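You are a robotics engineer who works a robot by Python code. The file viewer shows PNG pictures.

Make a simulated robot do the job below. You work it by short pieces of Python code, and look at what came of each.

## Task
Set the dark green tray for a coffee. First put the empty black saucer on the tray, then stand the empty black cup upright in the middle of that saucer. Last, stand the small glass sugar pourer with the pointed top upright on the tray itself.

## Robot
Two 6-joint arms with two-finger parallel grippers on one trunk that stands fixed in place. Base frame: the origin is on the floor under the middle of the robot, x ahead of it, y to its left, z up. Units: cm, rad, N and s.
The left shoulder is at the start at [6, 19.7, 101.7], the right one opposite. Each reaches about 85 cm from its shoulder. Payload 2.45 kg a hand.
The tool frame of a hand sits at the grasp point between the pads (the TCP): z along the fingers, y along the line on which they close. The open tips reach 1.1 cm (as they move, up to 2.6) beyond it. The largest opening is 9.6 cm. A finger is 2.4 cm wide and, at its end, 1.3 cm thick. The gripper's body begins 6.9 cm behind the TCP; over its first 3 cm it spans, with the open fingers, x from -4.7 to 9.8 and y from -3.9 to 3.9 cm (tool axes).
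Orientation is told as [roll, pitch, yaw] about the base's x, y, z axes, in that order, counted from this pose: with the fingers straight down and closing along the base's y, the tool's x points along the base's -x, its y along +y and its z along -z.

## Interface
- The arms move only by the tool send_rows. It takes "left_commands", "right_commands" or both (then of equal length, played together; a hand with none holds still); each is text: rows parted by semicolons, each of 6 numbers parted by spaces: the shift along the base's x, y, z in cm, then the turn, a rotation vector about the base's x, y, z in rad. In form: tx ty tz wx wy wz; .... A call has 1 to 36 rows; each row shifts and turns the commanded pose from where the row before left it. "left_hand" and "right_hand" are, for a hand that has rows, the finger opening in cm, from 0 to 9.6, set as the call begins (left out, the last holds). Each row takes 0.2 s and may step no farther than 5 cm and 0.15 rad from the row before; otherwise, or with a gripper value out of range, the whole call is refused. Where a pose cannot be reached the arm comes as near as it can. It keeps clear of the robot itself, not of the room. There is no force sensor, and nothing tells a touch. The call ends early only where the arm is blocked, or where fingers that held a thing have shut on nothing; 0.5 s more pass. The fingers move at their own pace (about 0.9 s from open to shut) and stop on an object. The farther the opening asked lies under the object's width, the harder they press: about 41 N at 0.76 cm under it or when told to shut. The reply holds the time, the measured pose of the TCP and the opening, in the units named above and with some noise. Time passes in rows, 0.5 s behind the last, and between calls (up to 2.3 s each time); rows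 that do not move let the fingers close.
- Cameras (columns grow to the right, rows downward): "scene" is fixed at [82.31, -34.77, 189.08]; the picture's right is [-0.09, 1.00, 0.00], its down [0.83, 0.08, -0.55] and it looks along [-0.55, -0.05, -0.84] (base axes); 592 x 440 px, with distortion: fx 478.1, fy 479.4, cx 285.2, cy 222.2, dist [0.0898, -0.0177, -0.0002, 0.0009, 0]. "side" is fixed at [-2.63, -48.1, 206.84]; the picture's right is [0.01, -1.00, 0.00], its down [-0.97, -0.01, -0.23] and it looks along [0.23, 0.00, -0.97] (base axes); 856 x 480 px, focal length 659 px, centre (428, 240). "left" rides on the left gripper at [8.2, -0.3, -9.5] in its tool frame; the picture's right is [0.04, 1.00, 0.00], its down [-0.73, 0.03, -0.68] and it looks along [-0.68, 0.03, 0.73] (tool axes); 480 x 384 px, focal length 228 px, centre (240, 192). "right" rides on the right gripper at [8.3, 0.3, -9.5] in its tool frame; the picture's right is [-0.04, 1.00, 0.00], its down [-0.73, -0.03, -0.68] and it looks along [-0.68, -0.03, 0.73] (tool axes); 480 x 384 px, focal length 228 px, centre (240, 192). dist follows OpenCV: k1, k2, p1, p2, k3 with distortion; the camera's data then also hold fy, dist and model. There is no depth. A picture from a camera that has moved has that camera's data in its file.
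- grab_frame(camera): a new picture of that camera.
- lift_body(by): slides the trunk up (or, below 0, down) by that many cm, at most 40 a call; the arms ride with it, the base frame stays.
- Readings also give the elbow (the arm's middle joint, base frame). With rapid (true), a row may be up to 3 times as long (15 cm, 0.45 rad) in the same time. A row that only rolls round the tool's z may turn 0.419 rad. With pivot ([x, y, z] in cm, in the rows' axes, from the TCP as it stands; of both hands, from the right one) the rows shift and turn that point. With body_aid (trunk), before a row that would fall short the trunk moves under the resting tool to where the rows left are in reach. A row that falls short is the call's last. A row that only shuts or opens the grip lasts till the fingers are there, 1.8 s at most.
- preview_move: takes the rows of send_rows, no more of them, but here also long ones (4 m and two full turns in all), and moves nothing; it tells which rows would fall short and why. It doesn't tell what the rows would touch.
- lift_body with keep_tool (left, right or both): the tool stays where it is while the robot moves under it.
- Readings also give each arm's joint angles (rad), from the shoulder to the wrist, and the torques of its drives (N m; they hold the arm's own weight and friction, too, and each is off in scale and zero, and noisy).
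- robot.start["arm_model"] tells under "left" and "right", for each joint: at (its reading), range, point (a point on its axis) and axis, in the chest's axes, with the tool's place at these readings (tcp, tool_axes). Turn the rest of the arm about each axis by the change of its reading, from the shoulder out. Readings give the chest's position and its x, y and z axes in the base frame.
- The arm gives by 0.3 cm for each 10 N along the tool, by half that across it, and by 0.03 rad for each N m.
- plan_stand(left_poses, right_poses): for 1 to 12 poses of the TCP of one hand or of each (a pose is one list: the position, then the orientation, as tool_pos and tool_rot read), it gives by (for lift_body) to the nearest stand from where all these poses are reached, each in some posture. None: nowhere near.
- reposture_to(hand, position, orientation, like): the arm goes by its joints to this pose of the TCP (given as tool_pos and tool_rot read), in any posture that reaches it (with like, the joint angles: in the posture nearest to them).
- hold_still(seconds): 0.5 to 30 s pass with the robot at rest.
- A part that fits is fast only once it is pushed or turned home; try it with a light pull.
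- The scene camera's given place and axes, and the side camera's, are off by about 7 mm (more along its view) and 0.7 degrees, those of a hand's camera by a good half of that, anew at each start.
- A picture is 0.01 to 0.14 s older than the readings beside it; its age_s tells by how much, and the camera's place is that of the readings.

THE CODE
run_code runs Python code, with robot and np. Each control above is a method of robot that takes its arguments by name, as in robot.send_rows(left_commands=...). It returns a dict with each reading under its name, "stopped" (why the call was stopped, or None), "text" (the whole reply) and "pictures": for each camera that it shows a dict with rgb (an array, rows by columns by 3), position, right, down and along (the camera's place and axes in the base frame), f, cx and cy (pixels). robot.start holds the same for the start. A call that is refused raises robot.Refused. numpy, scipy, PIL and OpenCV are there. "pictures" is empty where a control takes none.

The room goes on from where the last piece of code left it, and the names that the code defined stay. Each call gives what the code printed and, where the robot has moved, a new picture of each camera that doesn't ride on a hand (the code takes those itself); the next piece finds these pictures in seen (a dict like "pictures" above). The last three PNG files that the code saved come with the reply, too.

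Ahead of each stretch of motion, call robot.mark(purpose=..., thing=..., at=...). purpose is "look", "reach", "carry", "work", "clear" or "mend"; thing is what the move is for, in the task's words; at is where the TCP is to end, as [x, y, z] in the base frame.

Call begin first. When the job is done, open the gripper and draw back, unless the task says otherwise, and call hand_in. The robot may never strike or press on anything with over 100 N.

Request:
begin()

```text
The code runs in /workdir/runs/start0.
clock: 0.0
left_tool_pos: [43.89, -0.08, 117.83]
left_tool_rot: [0.0, -0.002, -0.003]
left_finger_gap: 9.6
left_joint angles: [-0.698, 0.559, 0.0, 1.042, -0.272, 1.765, 0.674]
left_joint torques: [-3.68, -10.54, 0.24, -6.83, 0.08, -0.22, -0.28]
left_elbow: [22.02, 16.23, 131.11]
right_tool_pos: [28.45, -33.27, 125.24]
right_tool_rot: [0.001, 0.001, -0.004]
right_finger_gap: 9.6
right_joint angles: [-0.133, -0.175, 0.0, 1.354, -0.379, 1.981, -0.016]
right_joint torques: [-1.24, -3.29, -0.18, -5.06, -0.01, 0.04, -0.01]
right_elbow: [3.65, -31.81, 133.1]
trunk travel left (down, up): [-49.2, 9.8]
chest position: [-0.0, -0.03, 101.63]
chest axes: [[1.0, -0.0004, -0.0004], [0.0004, 1.0, 0.0], [0.0004, 0.0, 1.0]]
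at 0 s; pictures: scene, side
```

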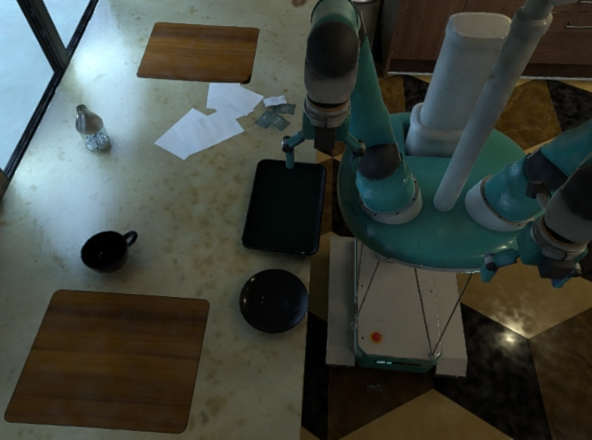

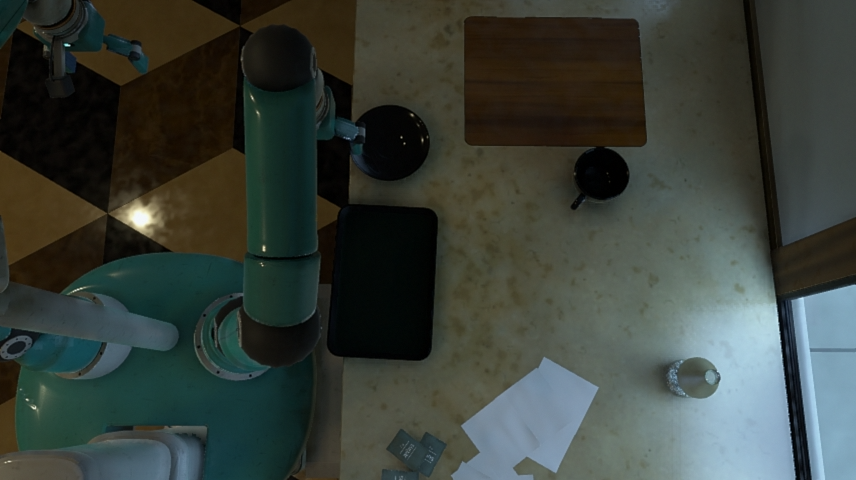

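```python
from PIL import Image
import cv2, json
S=robot.start
print(S.keys())
print(S['arm_model'])
for k,p in S['pictures'].items():
    print(k,{a:b for a,b in p.items() if a!='rgb'})
def crop(p,box,sc,name,gam=0.6):
    a=p['rgb'] if isinstance(p,dict) else p
    a=a[box[1]:box[3],box[0]:box[2]]
    a=(255*(a/255.)**gam).astype(np.uint8)
    Image.fromarray(cv2.resize(a,None,fx=sc,fy=sc,interpolation=cv2.INTER_CUBIC)).save(name)
crop(S['pictures']['scene'],(50,80,350,350),4,'a.png')
crop(S['pictures']['side'],(310,90,740,420),3,'b.png')
r=robot.grab_frame(camera='right'); print(r['text'])
crop(r['pictures']['right'],(0,0,480,384),2,'c.png')
```

```text
dict_keys(['stopped', 'text', 'clock', 'left_tool_pos', 'left_tool_rot', 'left_finger_gap', 'left_joint angles', 'left_joint torques', 'left_elbow', 'right_tool_pos', 'right_tool_rot', 'right_finger_gap', 'right_joint angles', 'right_joint torques', 'right_elbow', 'trunk travel left (down, up)', 'chest position', 'chest axes', 'pictures', 'arm_model'])
{'left': {'at': [-0.69743, 0.55763, 0.0, 1.04126, -0.27157, 1.764, 0.67387], 'range': [[-2.25147, 2.25147], [-1.46608, 2.05949], [0.0, 0.0], [0.03491, 2.56563], [-2.86234, 2.86234], [-2.00713, 2.00713], [-3.00197, 3.00197]], 'point': [[5.97, 14.3, -14.7], [5.96, 19.72, 0.15], [10.03, 19.44, 9.33], [21.84, 16.31, 29.64], [28.91, 11.88, 34.77], [43.77, -0.01, 38.53], [43.78, -0.01, 31.53]], 'axis': [[-0.0004, 0.3429, 0.9394], [0.6423, 0.72, -0.2626], [0.0, 0.0, 0.0], [0.6423, 0.72, -0.2626], [-0.7662, 0.6127, -0.1939], [0.6245, 0.781, 0.0005], [-0.0018, 0.0008, 1.0]], 'slides': [False, False, False, False, False, False, False], 'tcp': [43.81, -0.02, 16.37], 'tool_axes': [[-1.0, 0.0005, -0.0018], [0.0005, 1.0, -0.0008], [0.0018, -0.0008, -1.0]]}, 'right': {'at': [-0.13247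, -0.17401, 0.0, 1.3549, -0.37943, 1.98112, -0.01623], 'range': [[-2.25147, 2.25147], [-1.46608, 2.05949], [0.0, 0.0], [0.03491, 2.56563], [-2.86234, 2.86234], [-2.00713, 2.00713], [-3.00197, 3.00197]], 'point': [[5.97, -14.29, -14.7], [5.96, -19.72, 0.15], [4.23, -23.32, 9.36], [3.67, -31.52, 31.6], [10.7, -32.95, 38.26], [28.47, -33.25, 46.01], [28.48, -33.25, 39.01]], 'axis': [[0.0004, 0.3429, -0.9394], [-0.1323, 0.9311, 0.3398], [0.0, 0.0, 0.0], [-0.1323, 0.9311, 0.3398], [0.9167, -0.0155, 0.3992], [0.0167, 0.9999, 0.0003], [0.0004, 0.0003, -1.0]], 'slides': [False, False, False, False, False, False, False], 'tcp': [28.48, -33.25, 23.85], 'tool_axes': [[-1.0, 0.0006, -0.0004], [0.0006, 1.0, 0.0003], [0.0004, 0.0003, -1.0]]}}
scene {'position': array([ 82.31, -34.77, 189.08]), 'right': array([-0.0924,  0.9957,  0.    ]), 'down': array([ 0.8321,  0.0772, -0.5492]), 'along': array([-0.5469, -0.0507, -0.8357]), 'f': 478.1, 'cx': 285.2, 'cy': 222.2, 'fy': 479.4, 'dist': array([ 0.0898, -0.0177, -0.0002,  0.0009,  0.    ]), 'model': 'radial', 'age_s': 0.037}
right {'position': array([ 20.3 , -32.99, 134.63]), 'right': array([4.090e-02, 9.992e-01, 6.000e-04]), 'down': array([ 0.7341, -0.0305,  0.6783]), 'along': array([ 0.6779, -0.0273, -0.7347]), 'f': 228.5, 'cx': 240.0, 'cy': 192.0, 'age_s': 0.037}
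left {'position': array([ 35.65,  -0.28, 127.15]), 'right': array([-0.0392,  0.9992, -0.001 ]), 'down': array([0.7327, 0.0294, 0.6799]), 'along': array([ 0.6794,  0.0259, -0.7333]), 'f': 228.5, 'cx': 240.0, 'cy': 192.0, 'age_s': 0.056}
side {'position': array([ -2.63, -48.1 , 206.84]), 'right': array([ 0.0072, -1.    ,  0.    ]), 'down': array([-0.9742, -0.007 , -0.2254]), 'along': array([ 0.2254,  0.0016, -0.9743]), 'f': 659.4, 'cx': 428.0, 'cy': 240.0, 'age_s': 0.022}
taken
at 0 s; pictures: a.png, b.png, c.png
```

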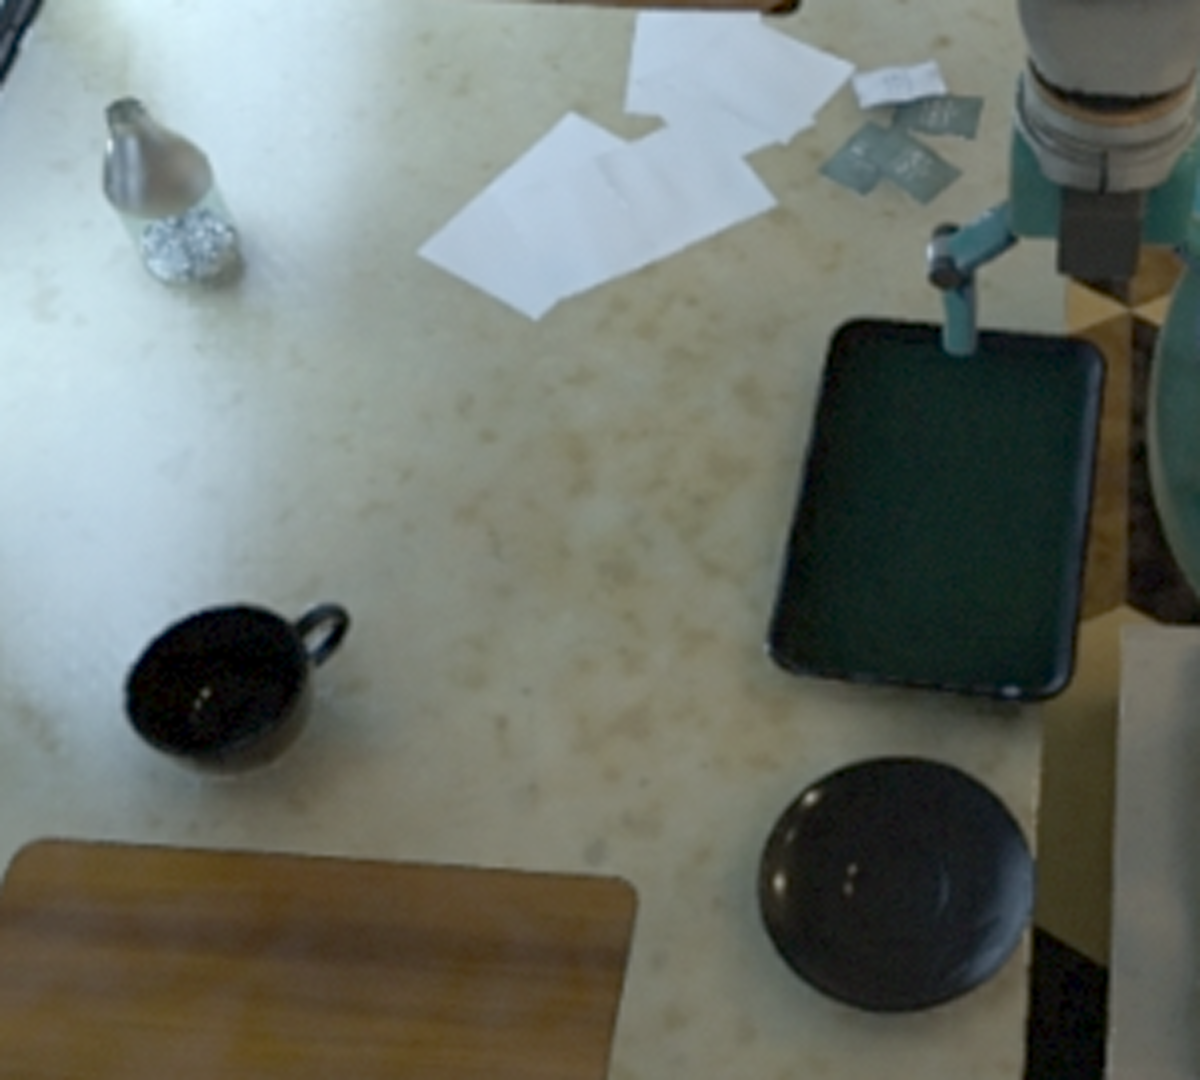

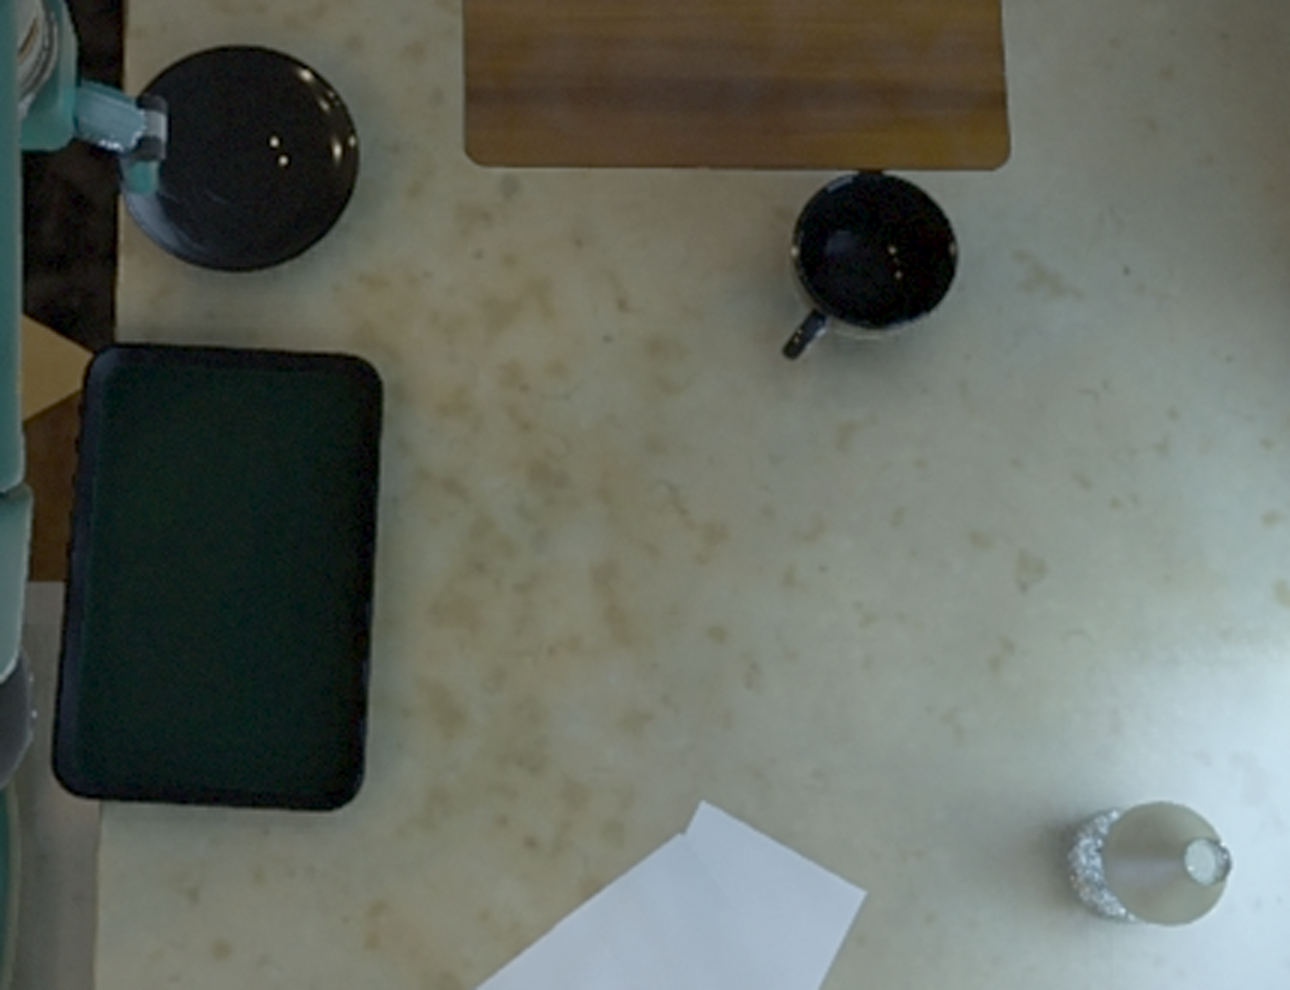

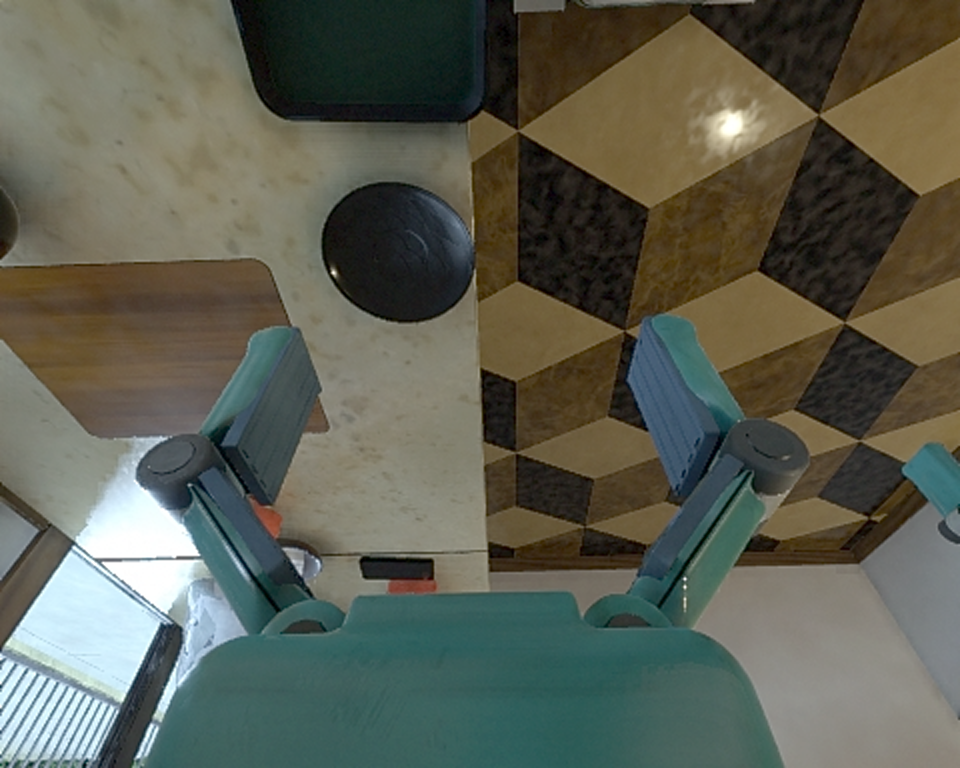

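```python
from scipy.spatial.transform import Rotation as Rot
from scipy.optimize import least_squares
np.set_printoptions(precision=2,suppress=True,linewidth=150)
def ray(p,u,v):
    fx=p['f'];fy=p.get('fy',fx)
    if 'dist' in p:
        K=np.array([[fx,0,p['cx']],[0,fy,p['cy']],[0,0,1.]])
        x,y=cv2.undistortPoints(np.array([[[u,v]]],float),K,np.array(p['dist'])).ravel()
    else: x,y=(u-p['cx'])/fx,(v-p['cy'])/fy
    d=x*np.array(p['right'])+y*np.array(p['down'])+np.array(p['along'])
    return np.array(p['position'],float),d/np.linalg.norm(d)
def proj(p,X):
    X=np.atleast_2d(X)-p['position']
    x=X@p['right']/(X@p['along']);y=X@p['down']/(X@p['along'])
    if 'dist' in p:
        k1,k2,p1,p2,k3=p['dist'];r2=x*x+y*y;s=1+k1*r2+k2*r2*r2+k3*r2**3
        x,y=x*s+2*p1*x*y+p2*(r2+2*x*x),y*s+p1*(r2+2*y*y)+2*p2*x*y
    return np.c_[p['cx']+p['f']*x,p['cy']+p.get('fy',p['f'])*y]
def onz(p,u,v,z):
    o,d=ray(p,u,v);return o+d*(z-o[2])/d[2]
def tri(*obs):
    A=np.zeros((3,3));b=np.zeros(3);R=[ray(*o) for o in obs]
    for o,d in R:
        M=np.eye(3)-np.outer(d,d);A+=M;b+=M@o
    X=np.linalg.solve(A,b)
    return X,np.array([np.linalg.norm(np.cross(X-o,d)) for o,d in R])
sc=S['pictures']['scene'];sd=S['pictures']['side'];rh=S['pictures']['right'];lh=S['pictures']['left']
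A=lambda u,v:(sc,50+u/4,80+v/4)
B=lambda u,v:(sd,310+u/3,90+v/3)
C=lambda u,v:(rh,u/2,v/2)
print('paper',tri(A(418,253),B(866,891)))
print('paper',tri(A(536,320),B(702,801)))
print('paper',tri(A(573,112),(sd,556,473)))
print('paper',tri(A(776,203),(sd,461,426)))
print('spot',tri(A(596,850),B(508,186),C(239,238)))
print('pourer top',tri(A(124,110),B(1208,860)))
print('cup rim',tri(A(217,680),B(875,250)))
print('saucer',tri(A(897,884),B(240,157),C(398,250)))
def avg(cam,n=8):
    ps=[robot.grab_frame(camera=cam)['pictures'][cam] for i in range(n)]
    p=dict(ps[-1]);p['rgb']=np.mean([q['rgb'].astype(float) for q in ps],0)
    for k in ['position','right','down','along']: p[k]=np.mean([q[k] for q in ps],0)
    return p
sc=avg('scene');sd=avg('side');rh=avg('right');lh=avg('left')
crop(lh,(0,0,480,384),2,'a.png')
crop(sc,(0,0,592,440),2,'b.png')
crop(sd,(0,0,856,480),2,'c.png')
```

```text
paper (array([ -1.46, -76.9 ,  94.07]), array([0.31, 0.31]))
paper (array([  3.43, -67.98,  94.07]), array([0.37, 0.37]))
paper (array([-15.11, -69.22,  94.35]), array([0.31, 0.31]))
paper (array([ -7.87, -53.92,  94.52]), array([0.37, 0.37]))
spot (array([ 39.55, -57.3 ,  92.89]), array([0.39, 0.74, 0.73]))
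pourer top (array([  0.11, -91.07, 106.41]), array([0.5, 0.5]))
cup rim (array([ 34.24, -77.83,  99.38]), array([0.24, 0.24]))
saucer (array([ 40.62, -41.14,  94.63]), array([0.17, 0.76, 0.83]))
at 0 s; pictures: a.png, b.png, c.png
```

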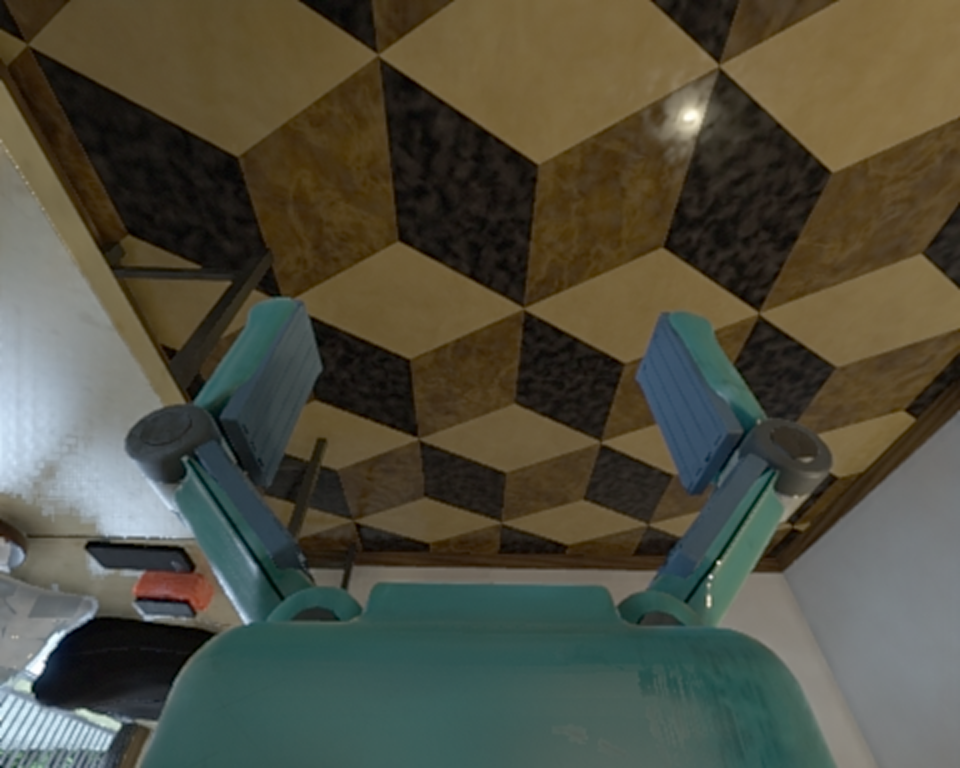

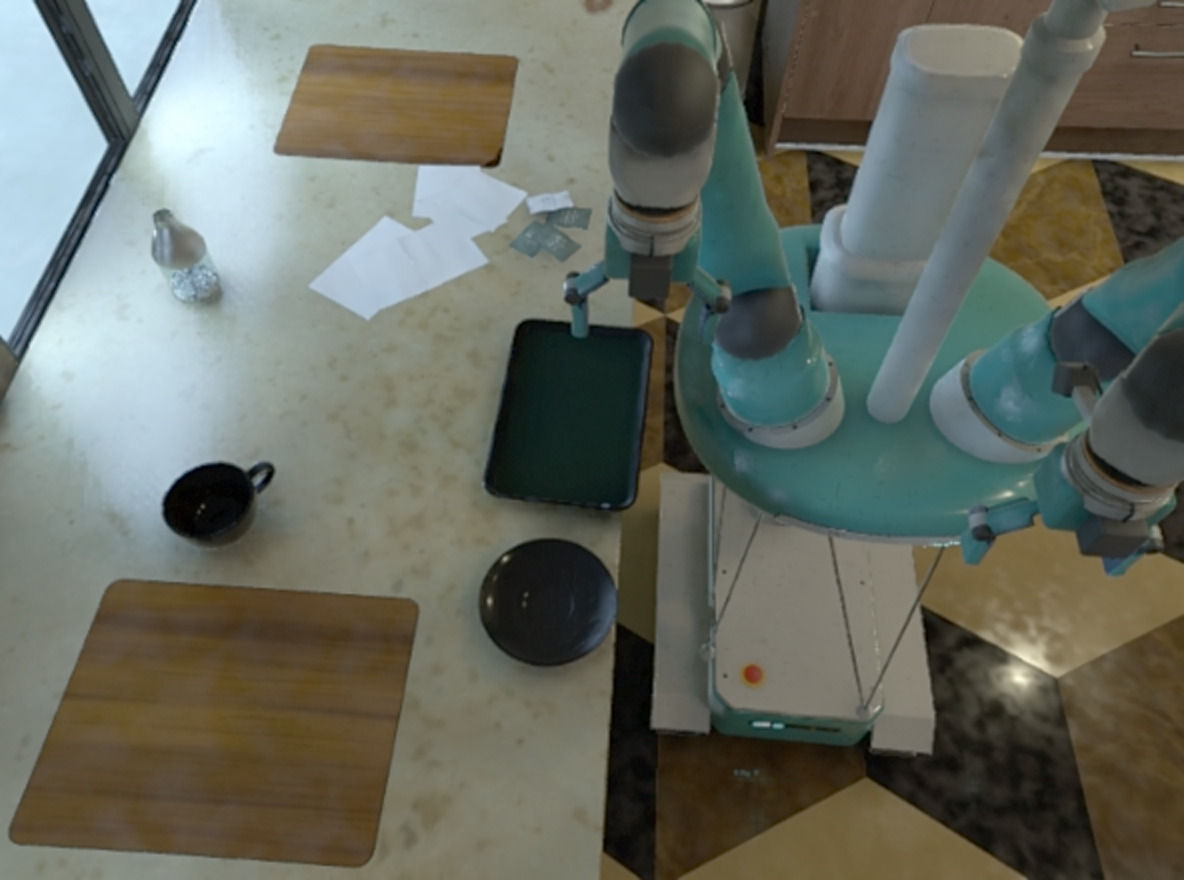

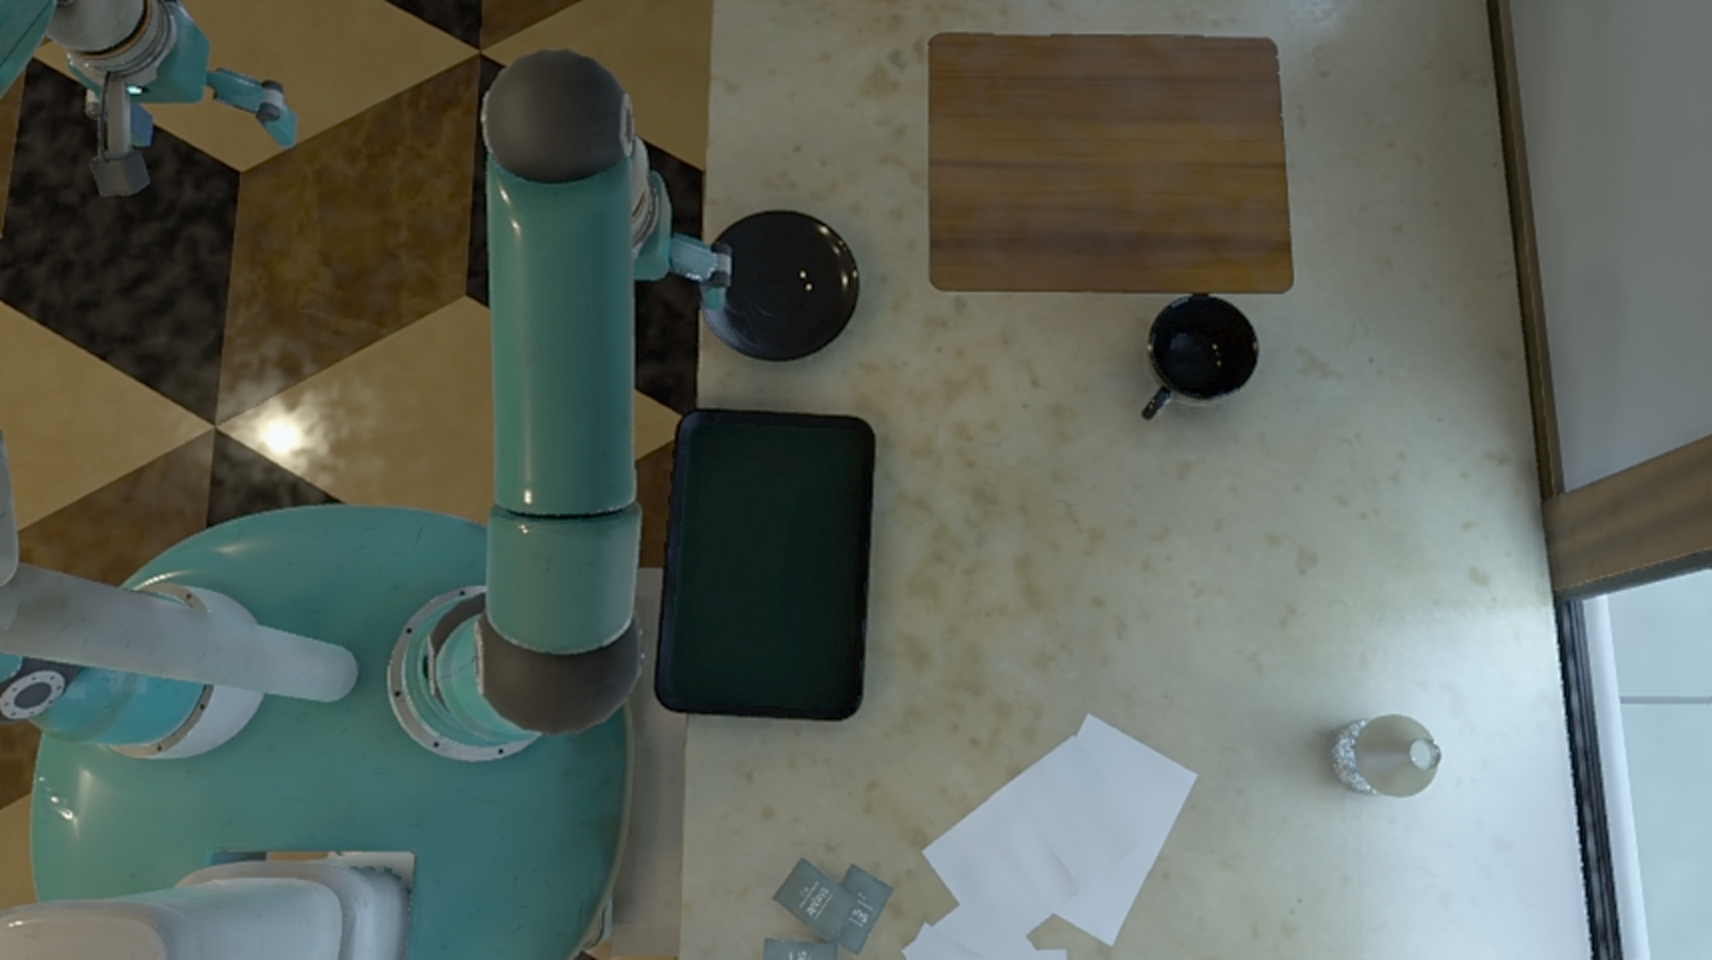

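```python
sc=avg('scene',16);sd=avg('side',16);rh=avg('right',16)
def cr(p,box,s,gam=0.5):
    a=p['rgb'][box[1]:box[3],box[0]:box[2]]
    a=(255*(a/255.)**gam).astype(np.float32)
    return np.clip(cv2.resize(a,None,fx=s,fy=s,interpolation=cv2.INTER_CUBIC),0,255).astype(np.uint8)
def sv(a,n): Image.fromarray(a).save(n)
sv(np.vstack([np.hstack([cr(sc,(225,250,325,350),6),cr(sd,(340,95,440,195),6),cr(rh,(150,75,250,175),6)]),
 np.hstack([cr(sc,(70,215,145,290),8),cr(sd,(562,140,637,215),8),cr(sc,(60,98,120,158),10)])]),'a.png')
def rect(p,z,xr,yr,res):
    xs=np.arange(xr[1],xr[0],-res);ys=np.arange(yr[1],yr[0],-res)
    Y,X=np.meshgrid(ys,xs)
    P=np.c_[X.ravel(),Y.ravel(),np.full(X.size,z)]
    uv=proj(p,P).astype(np.float32)-0.5
    uv[(P-p['position'])@p['along']<=0]=-100
    return cv2.remap(p['rgb'].astype(np.float32),uv[:,0].reshape(X.shape),uv[:,1].reshape(X.shape),cv2.INTER_CUBIC)
g=lambda a,gam=.6:(255*(np.clip(a,0,255)/255.)**gam).astype(np.uint8)
sv(np.hstack([g(rect(p,93.5,(-20,75),(-95,-25),.125)) for p in (sc,sd,rh)]),'b.png')
sv(np.hstack([g(rect(p,0,(-40,200),(-40,100),.3)) for p in (sc,sd,rh,lh)]),'c.png')
```

```text
at 0 s; pictures: a.png, b.png, c.png
```

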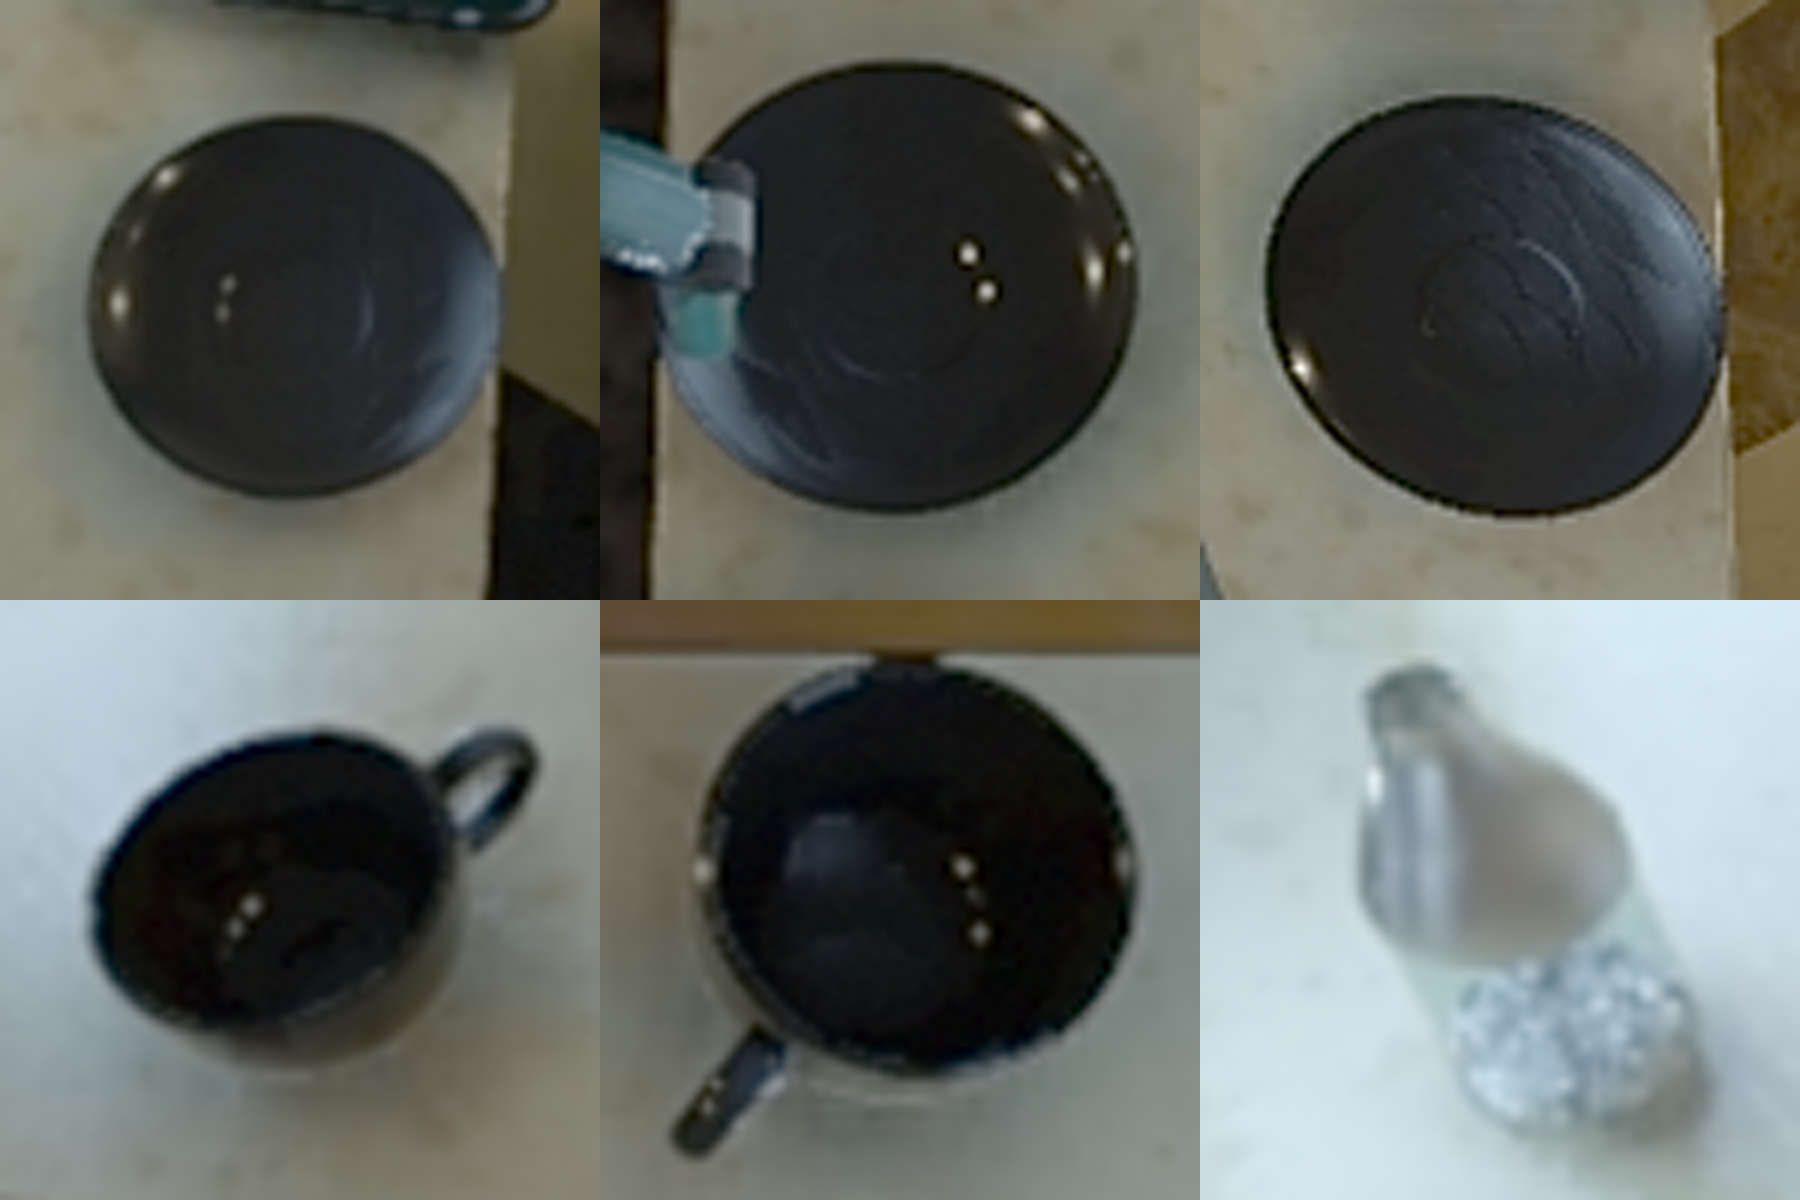

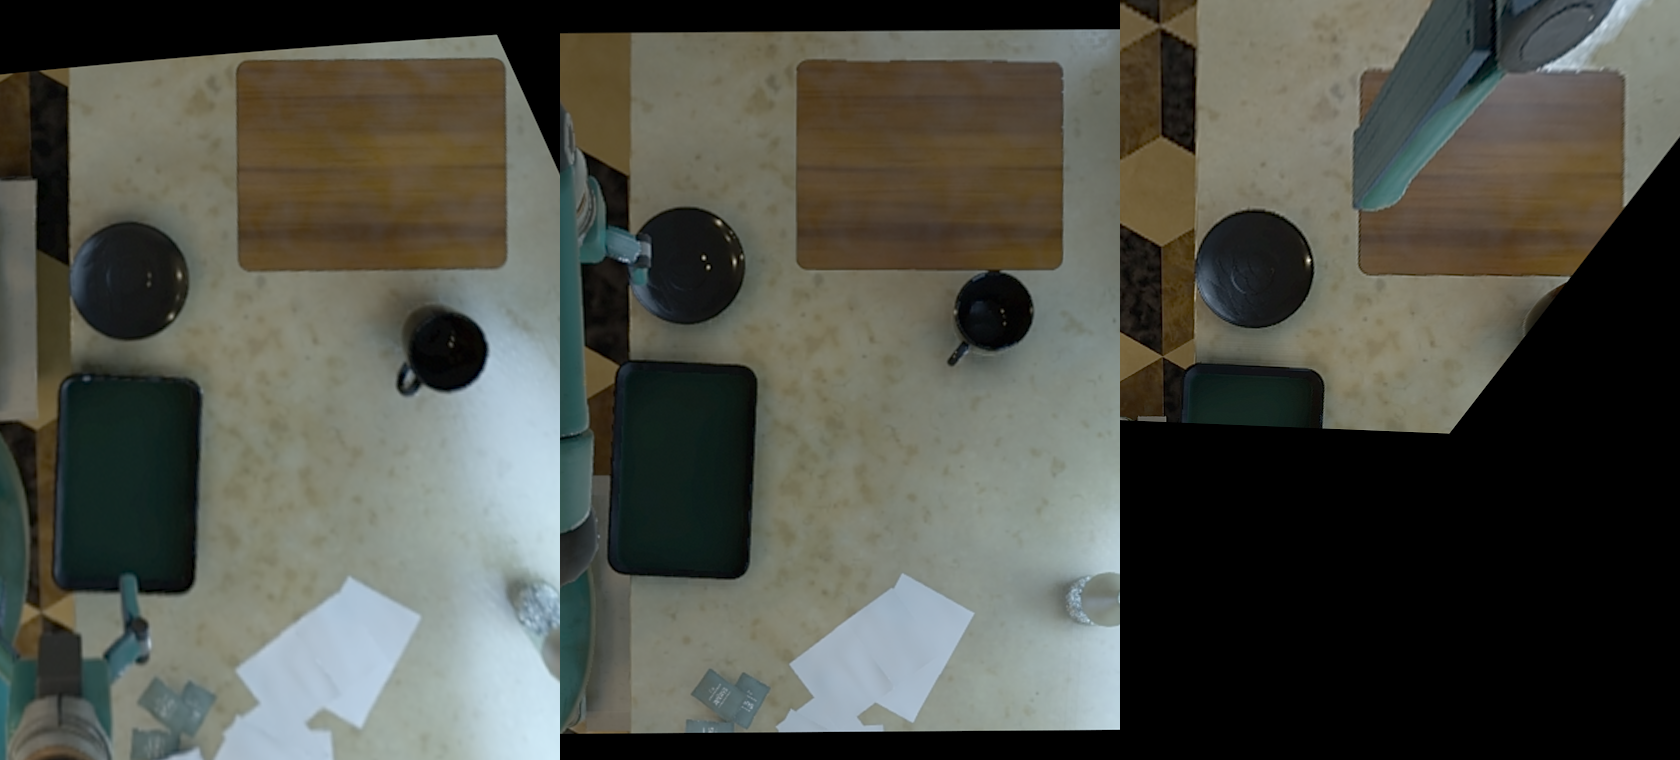

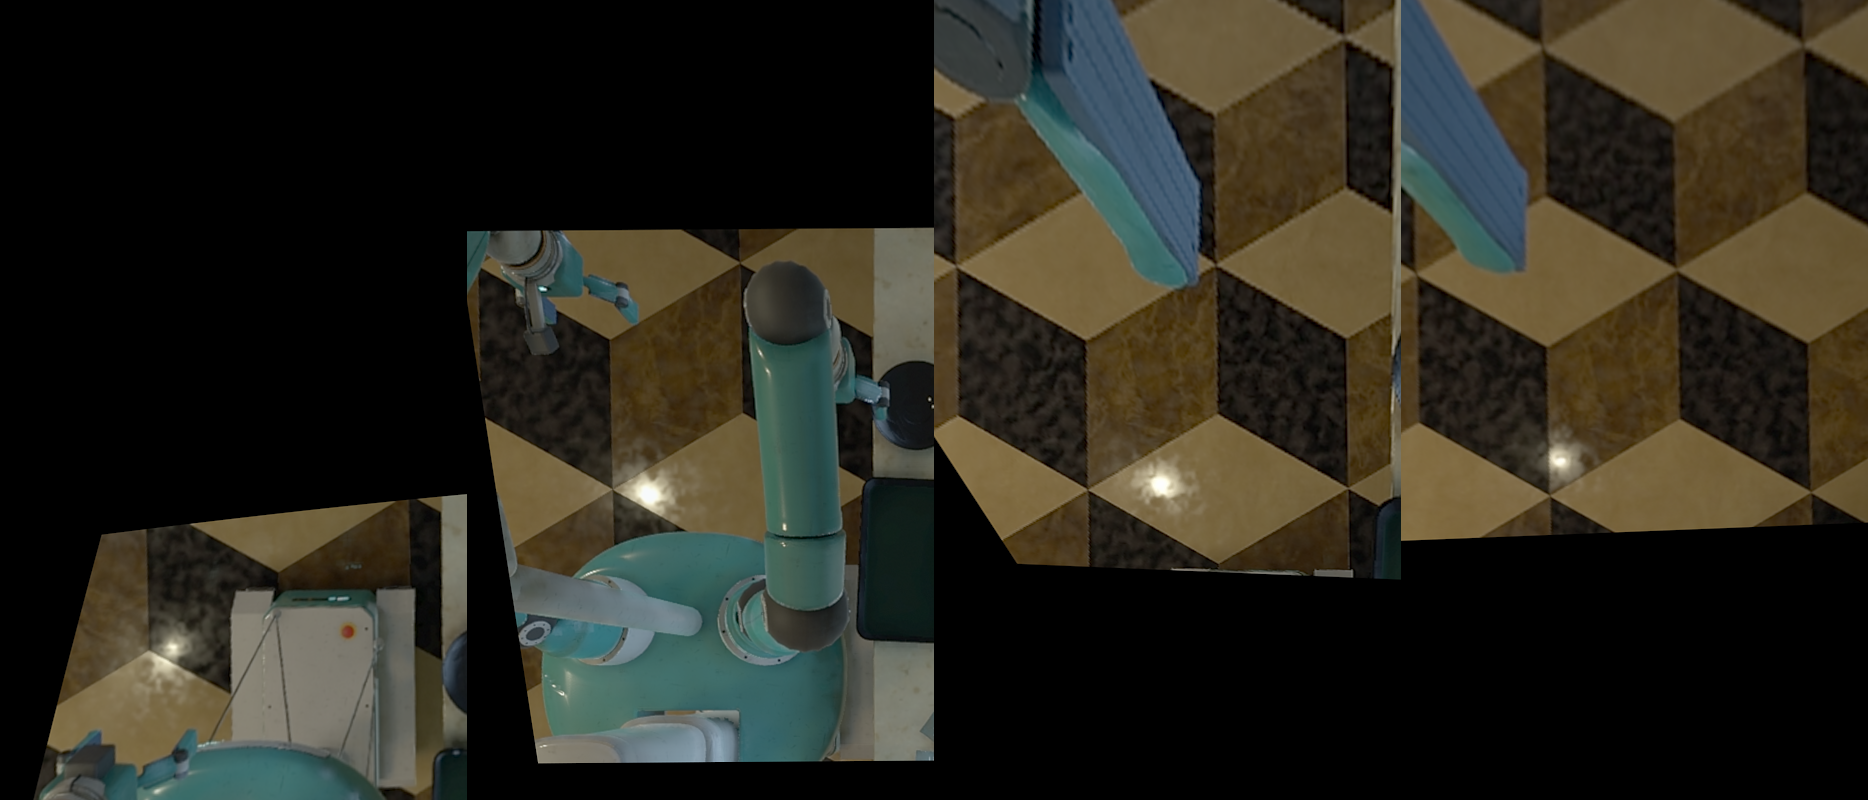

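```python
def gray(a): 
    a=np.log(np.clip(a,1,255).astype(np.float32)); a=0.25*a[...,0]+0.25*a[...,1]+0.5*a[...,2]
    return cv2.GaussianBlur(a,(0,0),1.2)-cv2.GaussianBlur(a,(0,0),7)
def free_table(x,y):
    if y>-37.5: return False
    if np.hypot(x-40.7,y+41.3)<12: return False
    if -2<x<34 and y>-54: return False
    if np.hypot(x-33,y+79)<11.5: return False
    if np.hypot(x,y+92)<12: return False
    if 38<x<71 and -92<y<-51.5: return False
    return True
def match(p,q,z,xr=(-15,72),yr=(-95,-34),res=.125,h=20,s=14,ok=free_table,thr=.75,step=24):
    a=gray(rect(p,z,xr,yr,res));b=gray(rect(q,z,xr,yr,res));out=[]
    for r in range(h+s,a.shape[0]-h-s,step):
        for c in range(h+s,a.shape[1]-h-s,step):
            x=xr[1]-r*res;y=yr[1]-c*res
            if not ok(x,y): continue
            cs=np.array([[x+i*3.5,y+j*3.5,z] for i in(-1,1) for j in(-1,1)]);good=True
            for w in(p,q):
                uv=proj(w,cs);H,W=w['rgb'].shape[:2]
                if uv.min()<0 or uv[:,0].max()>W or uv[:,1].max()>H: good=False
            if not good: continue
            m=cv2.matchTemplate(b[r-h-s:r+h+s+1,c-h-s:c+h+s+1],a[r-h:r+h+1,c-h:c+h+1],cv2.TM_CCOEFF_NORMED)
            i,j=np.unravel_index(m.argmax(),m.shape)
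            if m[i,j]<thr or min(i,j)==0 or max(i,j)==2*s: continue
            di=.5*(m[i-1,j]-m[i+1,j])/(m[i-1,j]-2*m[i,j]+m[i+1,j]);dj=.5*(m[i,j-1]-m[i,j+1])/(m[i,j-1]-2*m[i,j]+m[i,j+1])
            out.append((x,y,proj(p,[x,y,z])[0],proj(q,[x-(i+di-s)*res,y-(j+dj-s)*res,z])[0]))
    return out
m1=match(sd,sc,93.5);m2=match(sd,rh,93.5,thr=.7);m3=match(sc,rh,93.5,thr=.7);print(len(m1),len(m2),len(m3))
# floor corners: (col,row) in rectified picture, lattice index
fl={'sc':[(149,651,-2,0),(279,573,-1,1)],
'sd':[(613-467,490,0,0),(610-467,339,2,0),(741-467,263,3,1),(744-467,413,1,1)],
'rh':[(1088-934,491,0,0),(1087-934,341,2,0),(1216-934,264,3,1),(1218-934,415,1,1),(1349-934,489,0,2),(1347-934,338,2,2),(1220-934,563,-1,1),(958-934,268,3,-1),(1215-934,114,5,1),(1346-934,188,4,2),(958-934,417,1,-1)],
'lh':[(1551-1401,496,0,0),(1548-1401,347,2,0),(1677-1401,270,3,1),(1680-1401,419,1,1),(1811-1401,493,0,2),(1809-1401,343,2,2),(1418-1401,274,3,-1),(1675-1401,122,5,1),(1807-1401,194,4,2),(1419-1401,423,1,-1),(1546-1401,197,4,0)]}
cams={'sc':sc,'sd':sd,'rh':rh,'lh':lh}
FL={k:(proj(cams[k],np.array([[200-.3*r,100-.3*c,0] for c,r,i,j in v])),np.array([[i,j] for c,r,i,j in v])) for k,v in fl.items()}
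def adj(p,d):
    q=dict(p);R=Rot.from_rotvec(d[3:]).as_matrix();q['position']=p['position']+d[:3]
    for k in('right','down','along'):q[k]=R@p[k]
    return q
def onzs(p,uv,z):
    uv=np.array(uv,float).reshape(-1,2)
    if 'dist' in p:
        K=np.array([[p['f'],0,p['cx']],[0,p['fy'],p['cy']],[0,0,1.]]);xy=cv2.undistortPoints(uv[:,None],K,np.array(p['dist']))[:,0]
    else: xy=(uv-[p['cx'],p['cy']])/p['f']
    d=xy[:,:1]*p['right']+xy[:,1:]*p['down']+p['along']
    return p['position']+d*((z-p['position'][2])/d[:,2:])
def res(v):
    c={k:adj(cams[k],v[6*i:6*i+6]) for i,k in enumerate(cams)};z=v[24];r=[]
    for i,k in enumerate(cams):
        s=1 if i<2 else .55
        r+=[v[6*i:6*i+3]/(.5*s),v[6*i+3:6*i+6]/(.008*s)]
    for m,a,b in((m1,'sd','sc'),(m2,'sd','rh'),(m3,'sc','rh')):
        r.append((onzs(c[a],[e[2] for e in m],z)-onzs(c[b],[e[3] for e in m],z))[:,:2].ravel()/.08)
    ox,oy,th,sa,sb=v[25:30]
    for k,(uv,ij) in FL.items():
        L=np.c_[ij[:,0]*sa,-ij[:,1]*sb]@np.array([[np.cos(th),np.sin(th)],[-np.sin(th),np.cos(th)]])+[ox,oy]
        r.append((onzs(c[k],uv,0)[:,:2]-L).ravel()/.35)
    return np.concatenate(r)
v0=np.r_[np.zeros(24),93.5,53,54,0,22.5,39]
o=least_squares(res,v0,loss='soft_l1');v=o.x
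sig=np.sqrt(np.diag(np.linalg.inv(o.jac.T@o.jac)))
with np.printoptions(precision=4): print(v[:24].reshape(4,6),v[24:],sig[:24].reshape(4,6),sig[24:],np.std(o.fun),sep='\n')
CA={k:adj(cams[k],v[6*i:6*i+6]) for i,k in enumerate(cams)};ZT=v[24];v_ba0=v.copy()
```

```text
167 48 42
[[ 0.1734 -0.1408 -1.0342 -0.0045 -0.0027 -0.0091]
 [-0.0481  0.1227 -0.0093 -0.0049  0.0039 -0.0001]
 [-0.1097  0.0834  0.0664  0.0042  0.002   0.0076]
 [ 0.0689 -0.0779  0.0576 -0.0019 -0.005  -0.0002]]
[92.2423 51.8448 54.8184  0.0153 22.5053 39.1372]
[[0.3341 0.283  0.3216 0.001  0.0009 0.0035]
 [0.2952 0.2821 0.3584 0.0017 0.0016 0.0035]
 [0.2293 0.2245 0.2309 0.0014 0.0018 0.0035]
 [0.2635 0.2673 0.2558 0.0023 0.0028 0.0035]]
[0.3231 0.3985 0.3455 0.0035 0.0737 0.1029]
0.6078806838558002
at 0 s; pictures: none, as the robot has not moved
```

```python
from scipy.ndimage import map_coordinates
def lum(p): return p['rgb'].astype(float).mean(2)
def edgepts(p,P,Nw,span=4,minc=12):
    # P: 3D points near an outline, Nw: outward dirs; dark inside, bright outside
    L=lum(p);uv=proj(p,P);n=proj(p,P+0.1*Nw)-uv;n/=np.linalg.norm(n,axis=1)[:,None];out=[];idx=[]
    t=np.arange(-span,span+.01,.1)
    for k,(a,b) in enumerate(zip(uv,n)):
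        q=a+t[:,None]*b
        if q.min()<1 or q[:,0].max()>L.shape[1]-1 or q[:,1].max()>L.shape[0]-1: continue
        s=map_coordinates(L,[q[:,1]-.5,q[:,0]-.5],order=1)
        gr=s[12:]-s[:-12];i=gr.argmax()
        if gr[i]<minc: continue
        w=np.clip(gr-0.6*gr[i],0,None)*(abs(np.arange(len(gr))-i)<15)
        out.append(a+b*(w@t[6:-6])/w.sum());idx.append(k)
    return np.array(out),np.array(idx)
def circ(c,r,n=90):
    a=np.linspace(0,2*np.pi,n,endpoint=False);N=np.c_[np.cos(a),np.sin(a),0*a];return np.array(c)+r*N,N
def fitcirc(ps,c,r,span=4,its=3):
    x=np.r_[c,r]
    for it in range(its):
        E=[edgepts(p,*circ(x[:3],x[3]),span=span)[0] for p in ps]
        f=lambda x:np.concatenate([np.linalg.norm(onzs(p,e,x[2])[:,:2]-x[:2],axis=1)-x[3] for p,e in zip(ps,E)])
        o=least_squares(f,x,loss='cauchy',f_scale=.05);x=o.x
    return x,np.median(abs(o.fun))
s_,d_,r_=CA['sc'],CA['sd'],CA['rh']
A=lambda u,v:(s_,50+u/4,80+v/4);B=lambda u,v:(d_,310+u/3,90+v/3);C=lambda u,v:(r_,u/2,v/2)
c0=tri(A(897,884),B(240,157),C(398,250))[0]
sau,e=fitcirc([s_,d_,r_],c0,7.1);print('saucer',sau,e)
print('saucer well',tri((s_,225+297/6,250+327/6),(d_,340+(897-600)/6,95+305/6),(r_,150+(1503-1200)/6,75+308/6)))
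E=[np.array([(88,920),(130,825),(230,747),(330,728),(420,770),(452,850),(410,950),(320,1012),(220,1032),(130,1000)])-[0,600],
 np.array([(697,860),(730,750),(820,675),(910,658),(1020,690),(1110,780),(1138,880),(1100,990),(1000,1066),(900,1072),(800,1030),(730,960)])-[600,600]]
E=[E[0]/8+[70,215],E[1]/8+[562,140]]
o=least_squares(lambda x:np.concatenate([np.linalg.norm(onzs(p,e,x[2])[:,:2]-x[:2],axis=1)-x[3] for p,e in zip([s_,d_],E)]),[34,-78,99,4.6]);cup=o.x;print('cup',cup,o.fun.std())
print('handle',tri((s_,70+530/8,215+145/8),(d_,562+85/8,140+548/8)))
print('pourer top',tri(A(124,110),B(1208,860)))
print('pourer cap base',tri((s_,60+295/10,98+265/10),(d_,310+1165/3,90+863/3)))
print('cap dia',onz(*B(1165,801),101)-onz(*B(1165,925),101))
def rrect(x,n=14):
    cx,cy,z,a,b,th=x;t=np.linspace(-.75,.75,n);P=[];N=[]
    for s in(1,-1):
        P+=[np.c_[s*a+0*t,b*t],np.c_[a*t,s*b+0*t]];N+=[np.c_[s+0*t,0*t],np.c_[0*t,s+0*t]]
    R=np.array([[np.cos(th),np.sin(th)],[-np.sin(th),np.cos(th)]])
    P=np.vstack(P)@R+[cx,cy];N=np.vstack(N)@R
    return np.c_[P,np.full(len(P),z)],np.c_[N,np.zeros(len(P))]
def fittray(ps,x,span=5):
    for it in range(3):
        E=[edgepts(p,*rrect(x),span=span,minc=6) for p in ps]
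        def f(x):
            P,N=rrect(x);return np.concatenate([((onzs(p,e,x[2])-P[i])*N[i]).sum(1) for p,(e,i) in zip(ps,E)])
        o=least_squares(f,x,loss='cauchy',f_scale=.07);x=o.x
    return x,np.median(abs(o.fun))
tray,e=fittray([s_,d_,r_],[15.5,-40.7,94,13.3,8.8,-.03]);print('tray',tray,tray[5],e)
print('edge',onz(d_,356,10,ZT),onz(d_,341,470,ZT))
print('tray floor corner',tri(C(292,97),B(358,378)),tri(C(462,97),B(112,372)))
sv(np.hstack([cr(sd,(320,195,445,370),6,.4),cr(sc,(225,120,350,295),6,.4)]),'a.png');sv(cr(rh,(100,0,260,80),8,.4),'b.png')
```

```text
saucer [ 41.02 -41.21  94.1    7.33] 0.018015353017594826
saucer well (array([ 41.17, -41.19,  92.11]), array([0.07, 0.07, 0.12]))
cup [ 34.11 -78.31  98.26   4.68] 0.0791709376178823
handle (array([ 28.28, -73.48,  96.22]), array([0., 0.]))
pourer top (array([ -0.42, -91.61, 105.07]), array([0.03, 0.03]))
pourer cap base (array([ -0.48, -91.69,  99.38]), array([0.02, 0.02]))
cap dia [ 6.38 -0.53  0.  ]
tray [ 15.8  -40.67  93.63  13.45   8.94  -0.05] -0.04550063009281375 0.02231422545222353
edge [ 68.86 -34.11  92.24] [-15.68 -34.27  92.24]
tray floor corner (array([ 27.95, -48.52,  90.88]), array([0.19, 0.19])) (array([ 27.34, -34.25,  95.23]), array([0.12, 0.12]))
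at 0 s; pictures: a.png, b.png
```

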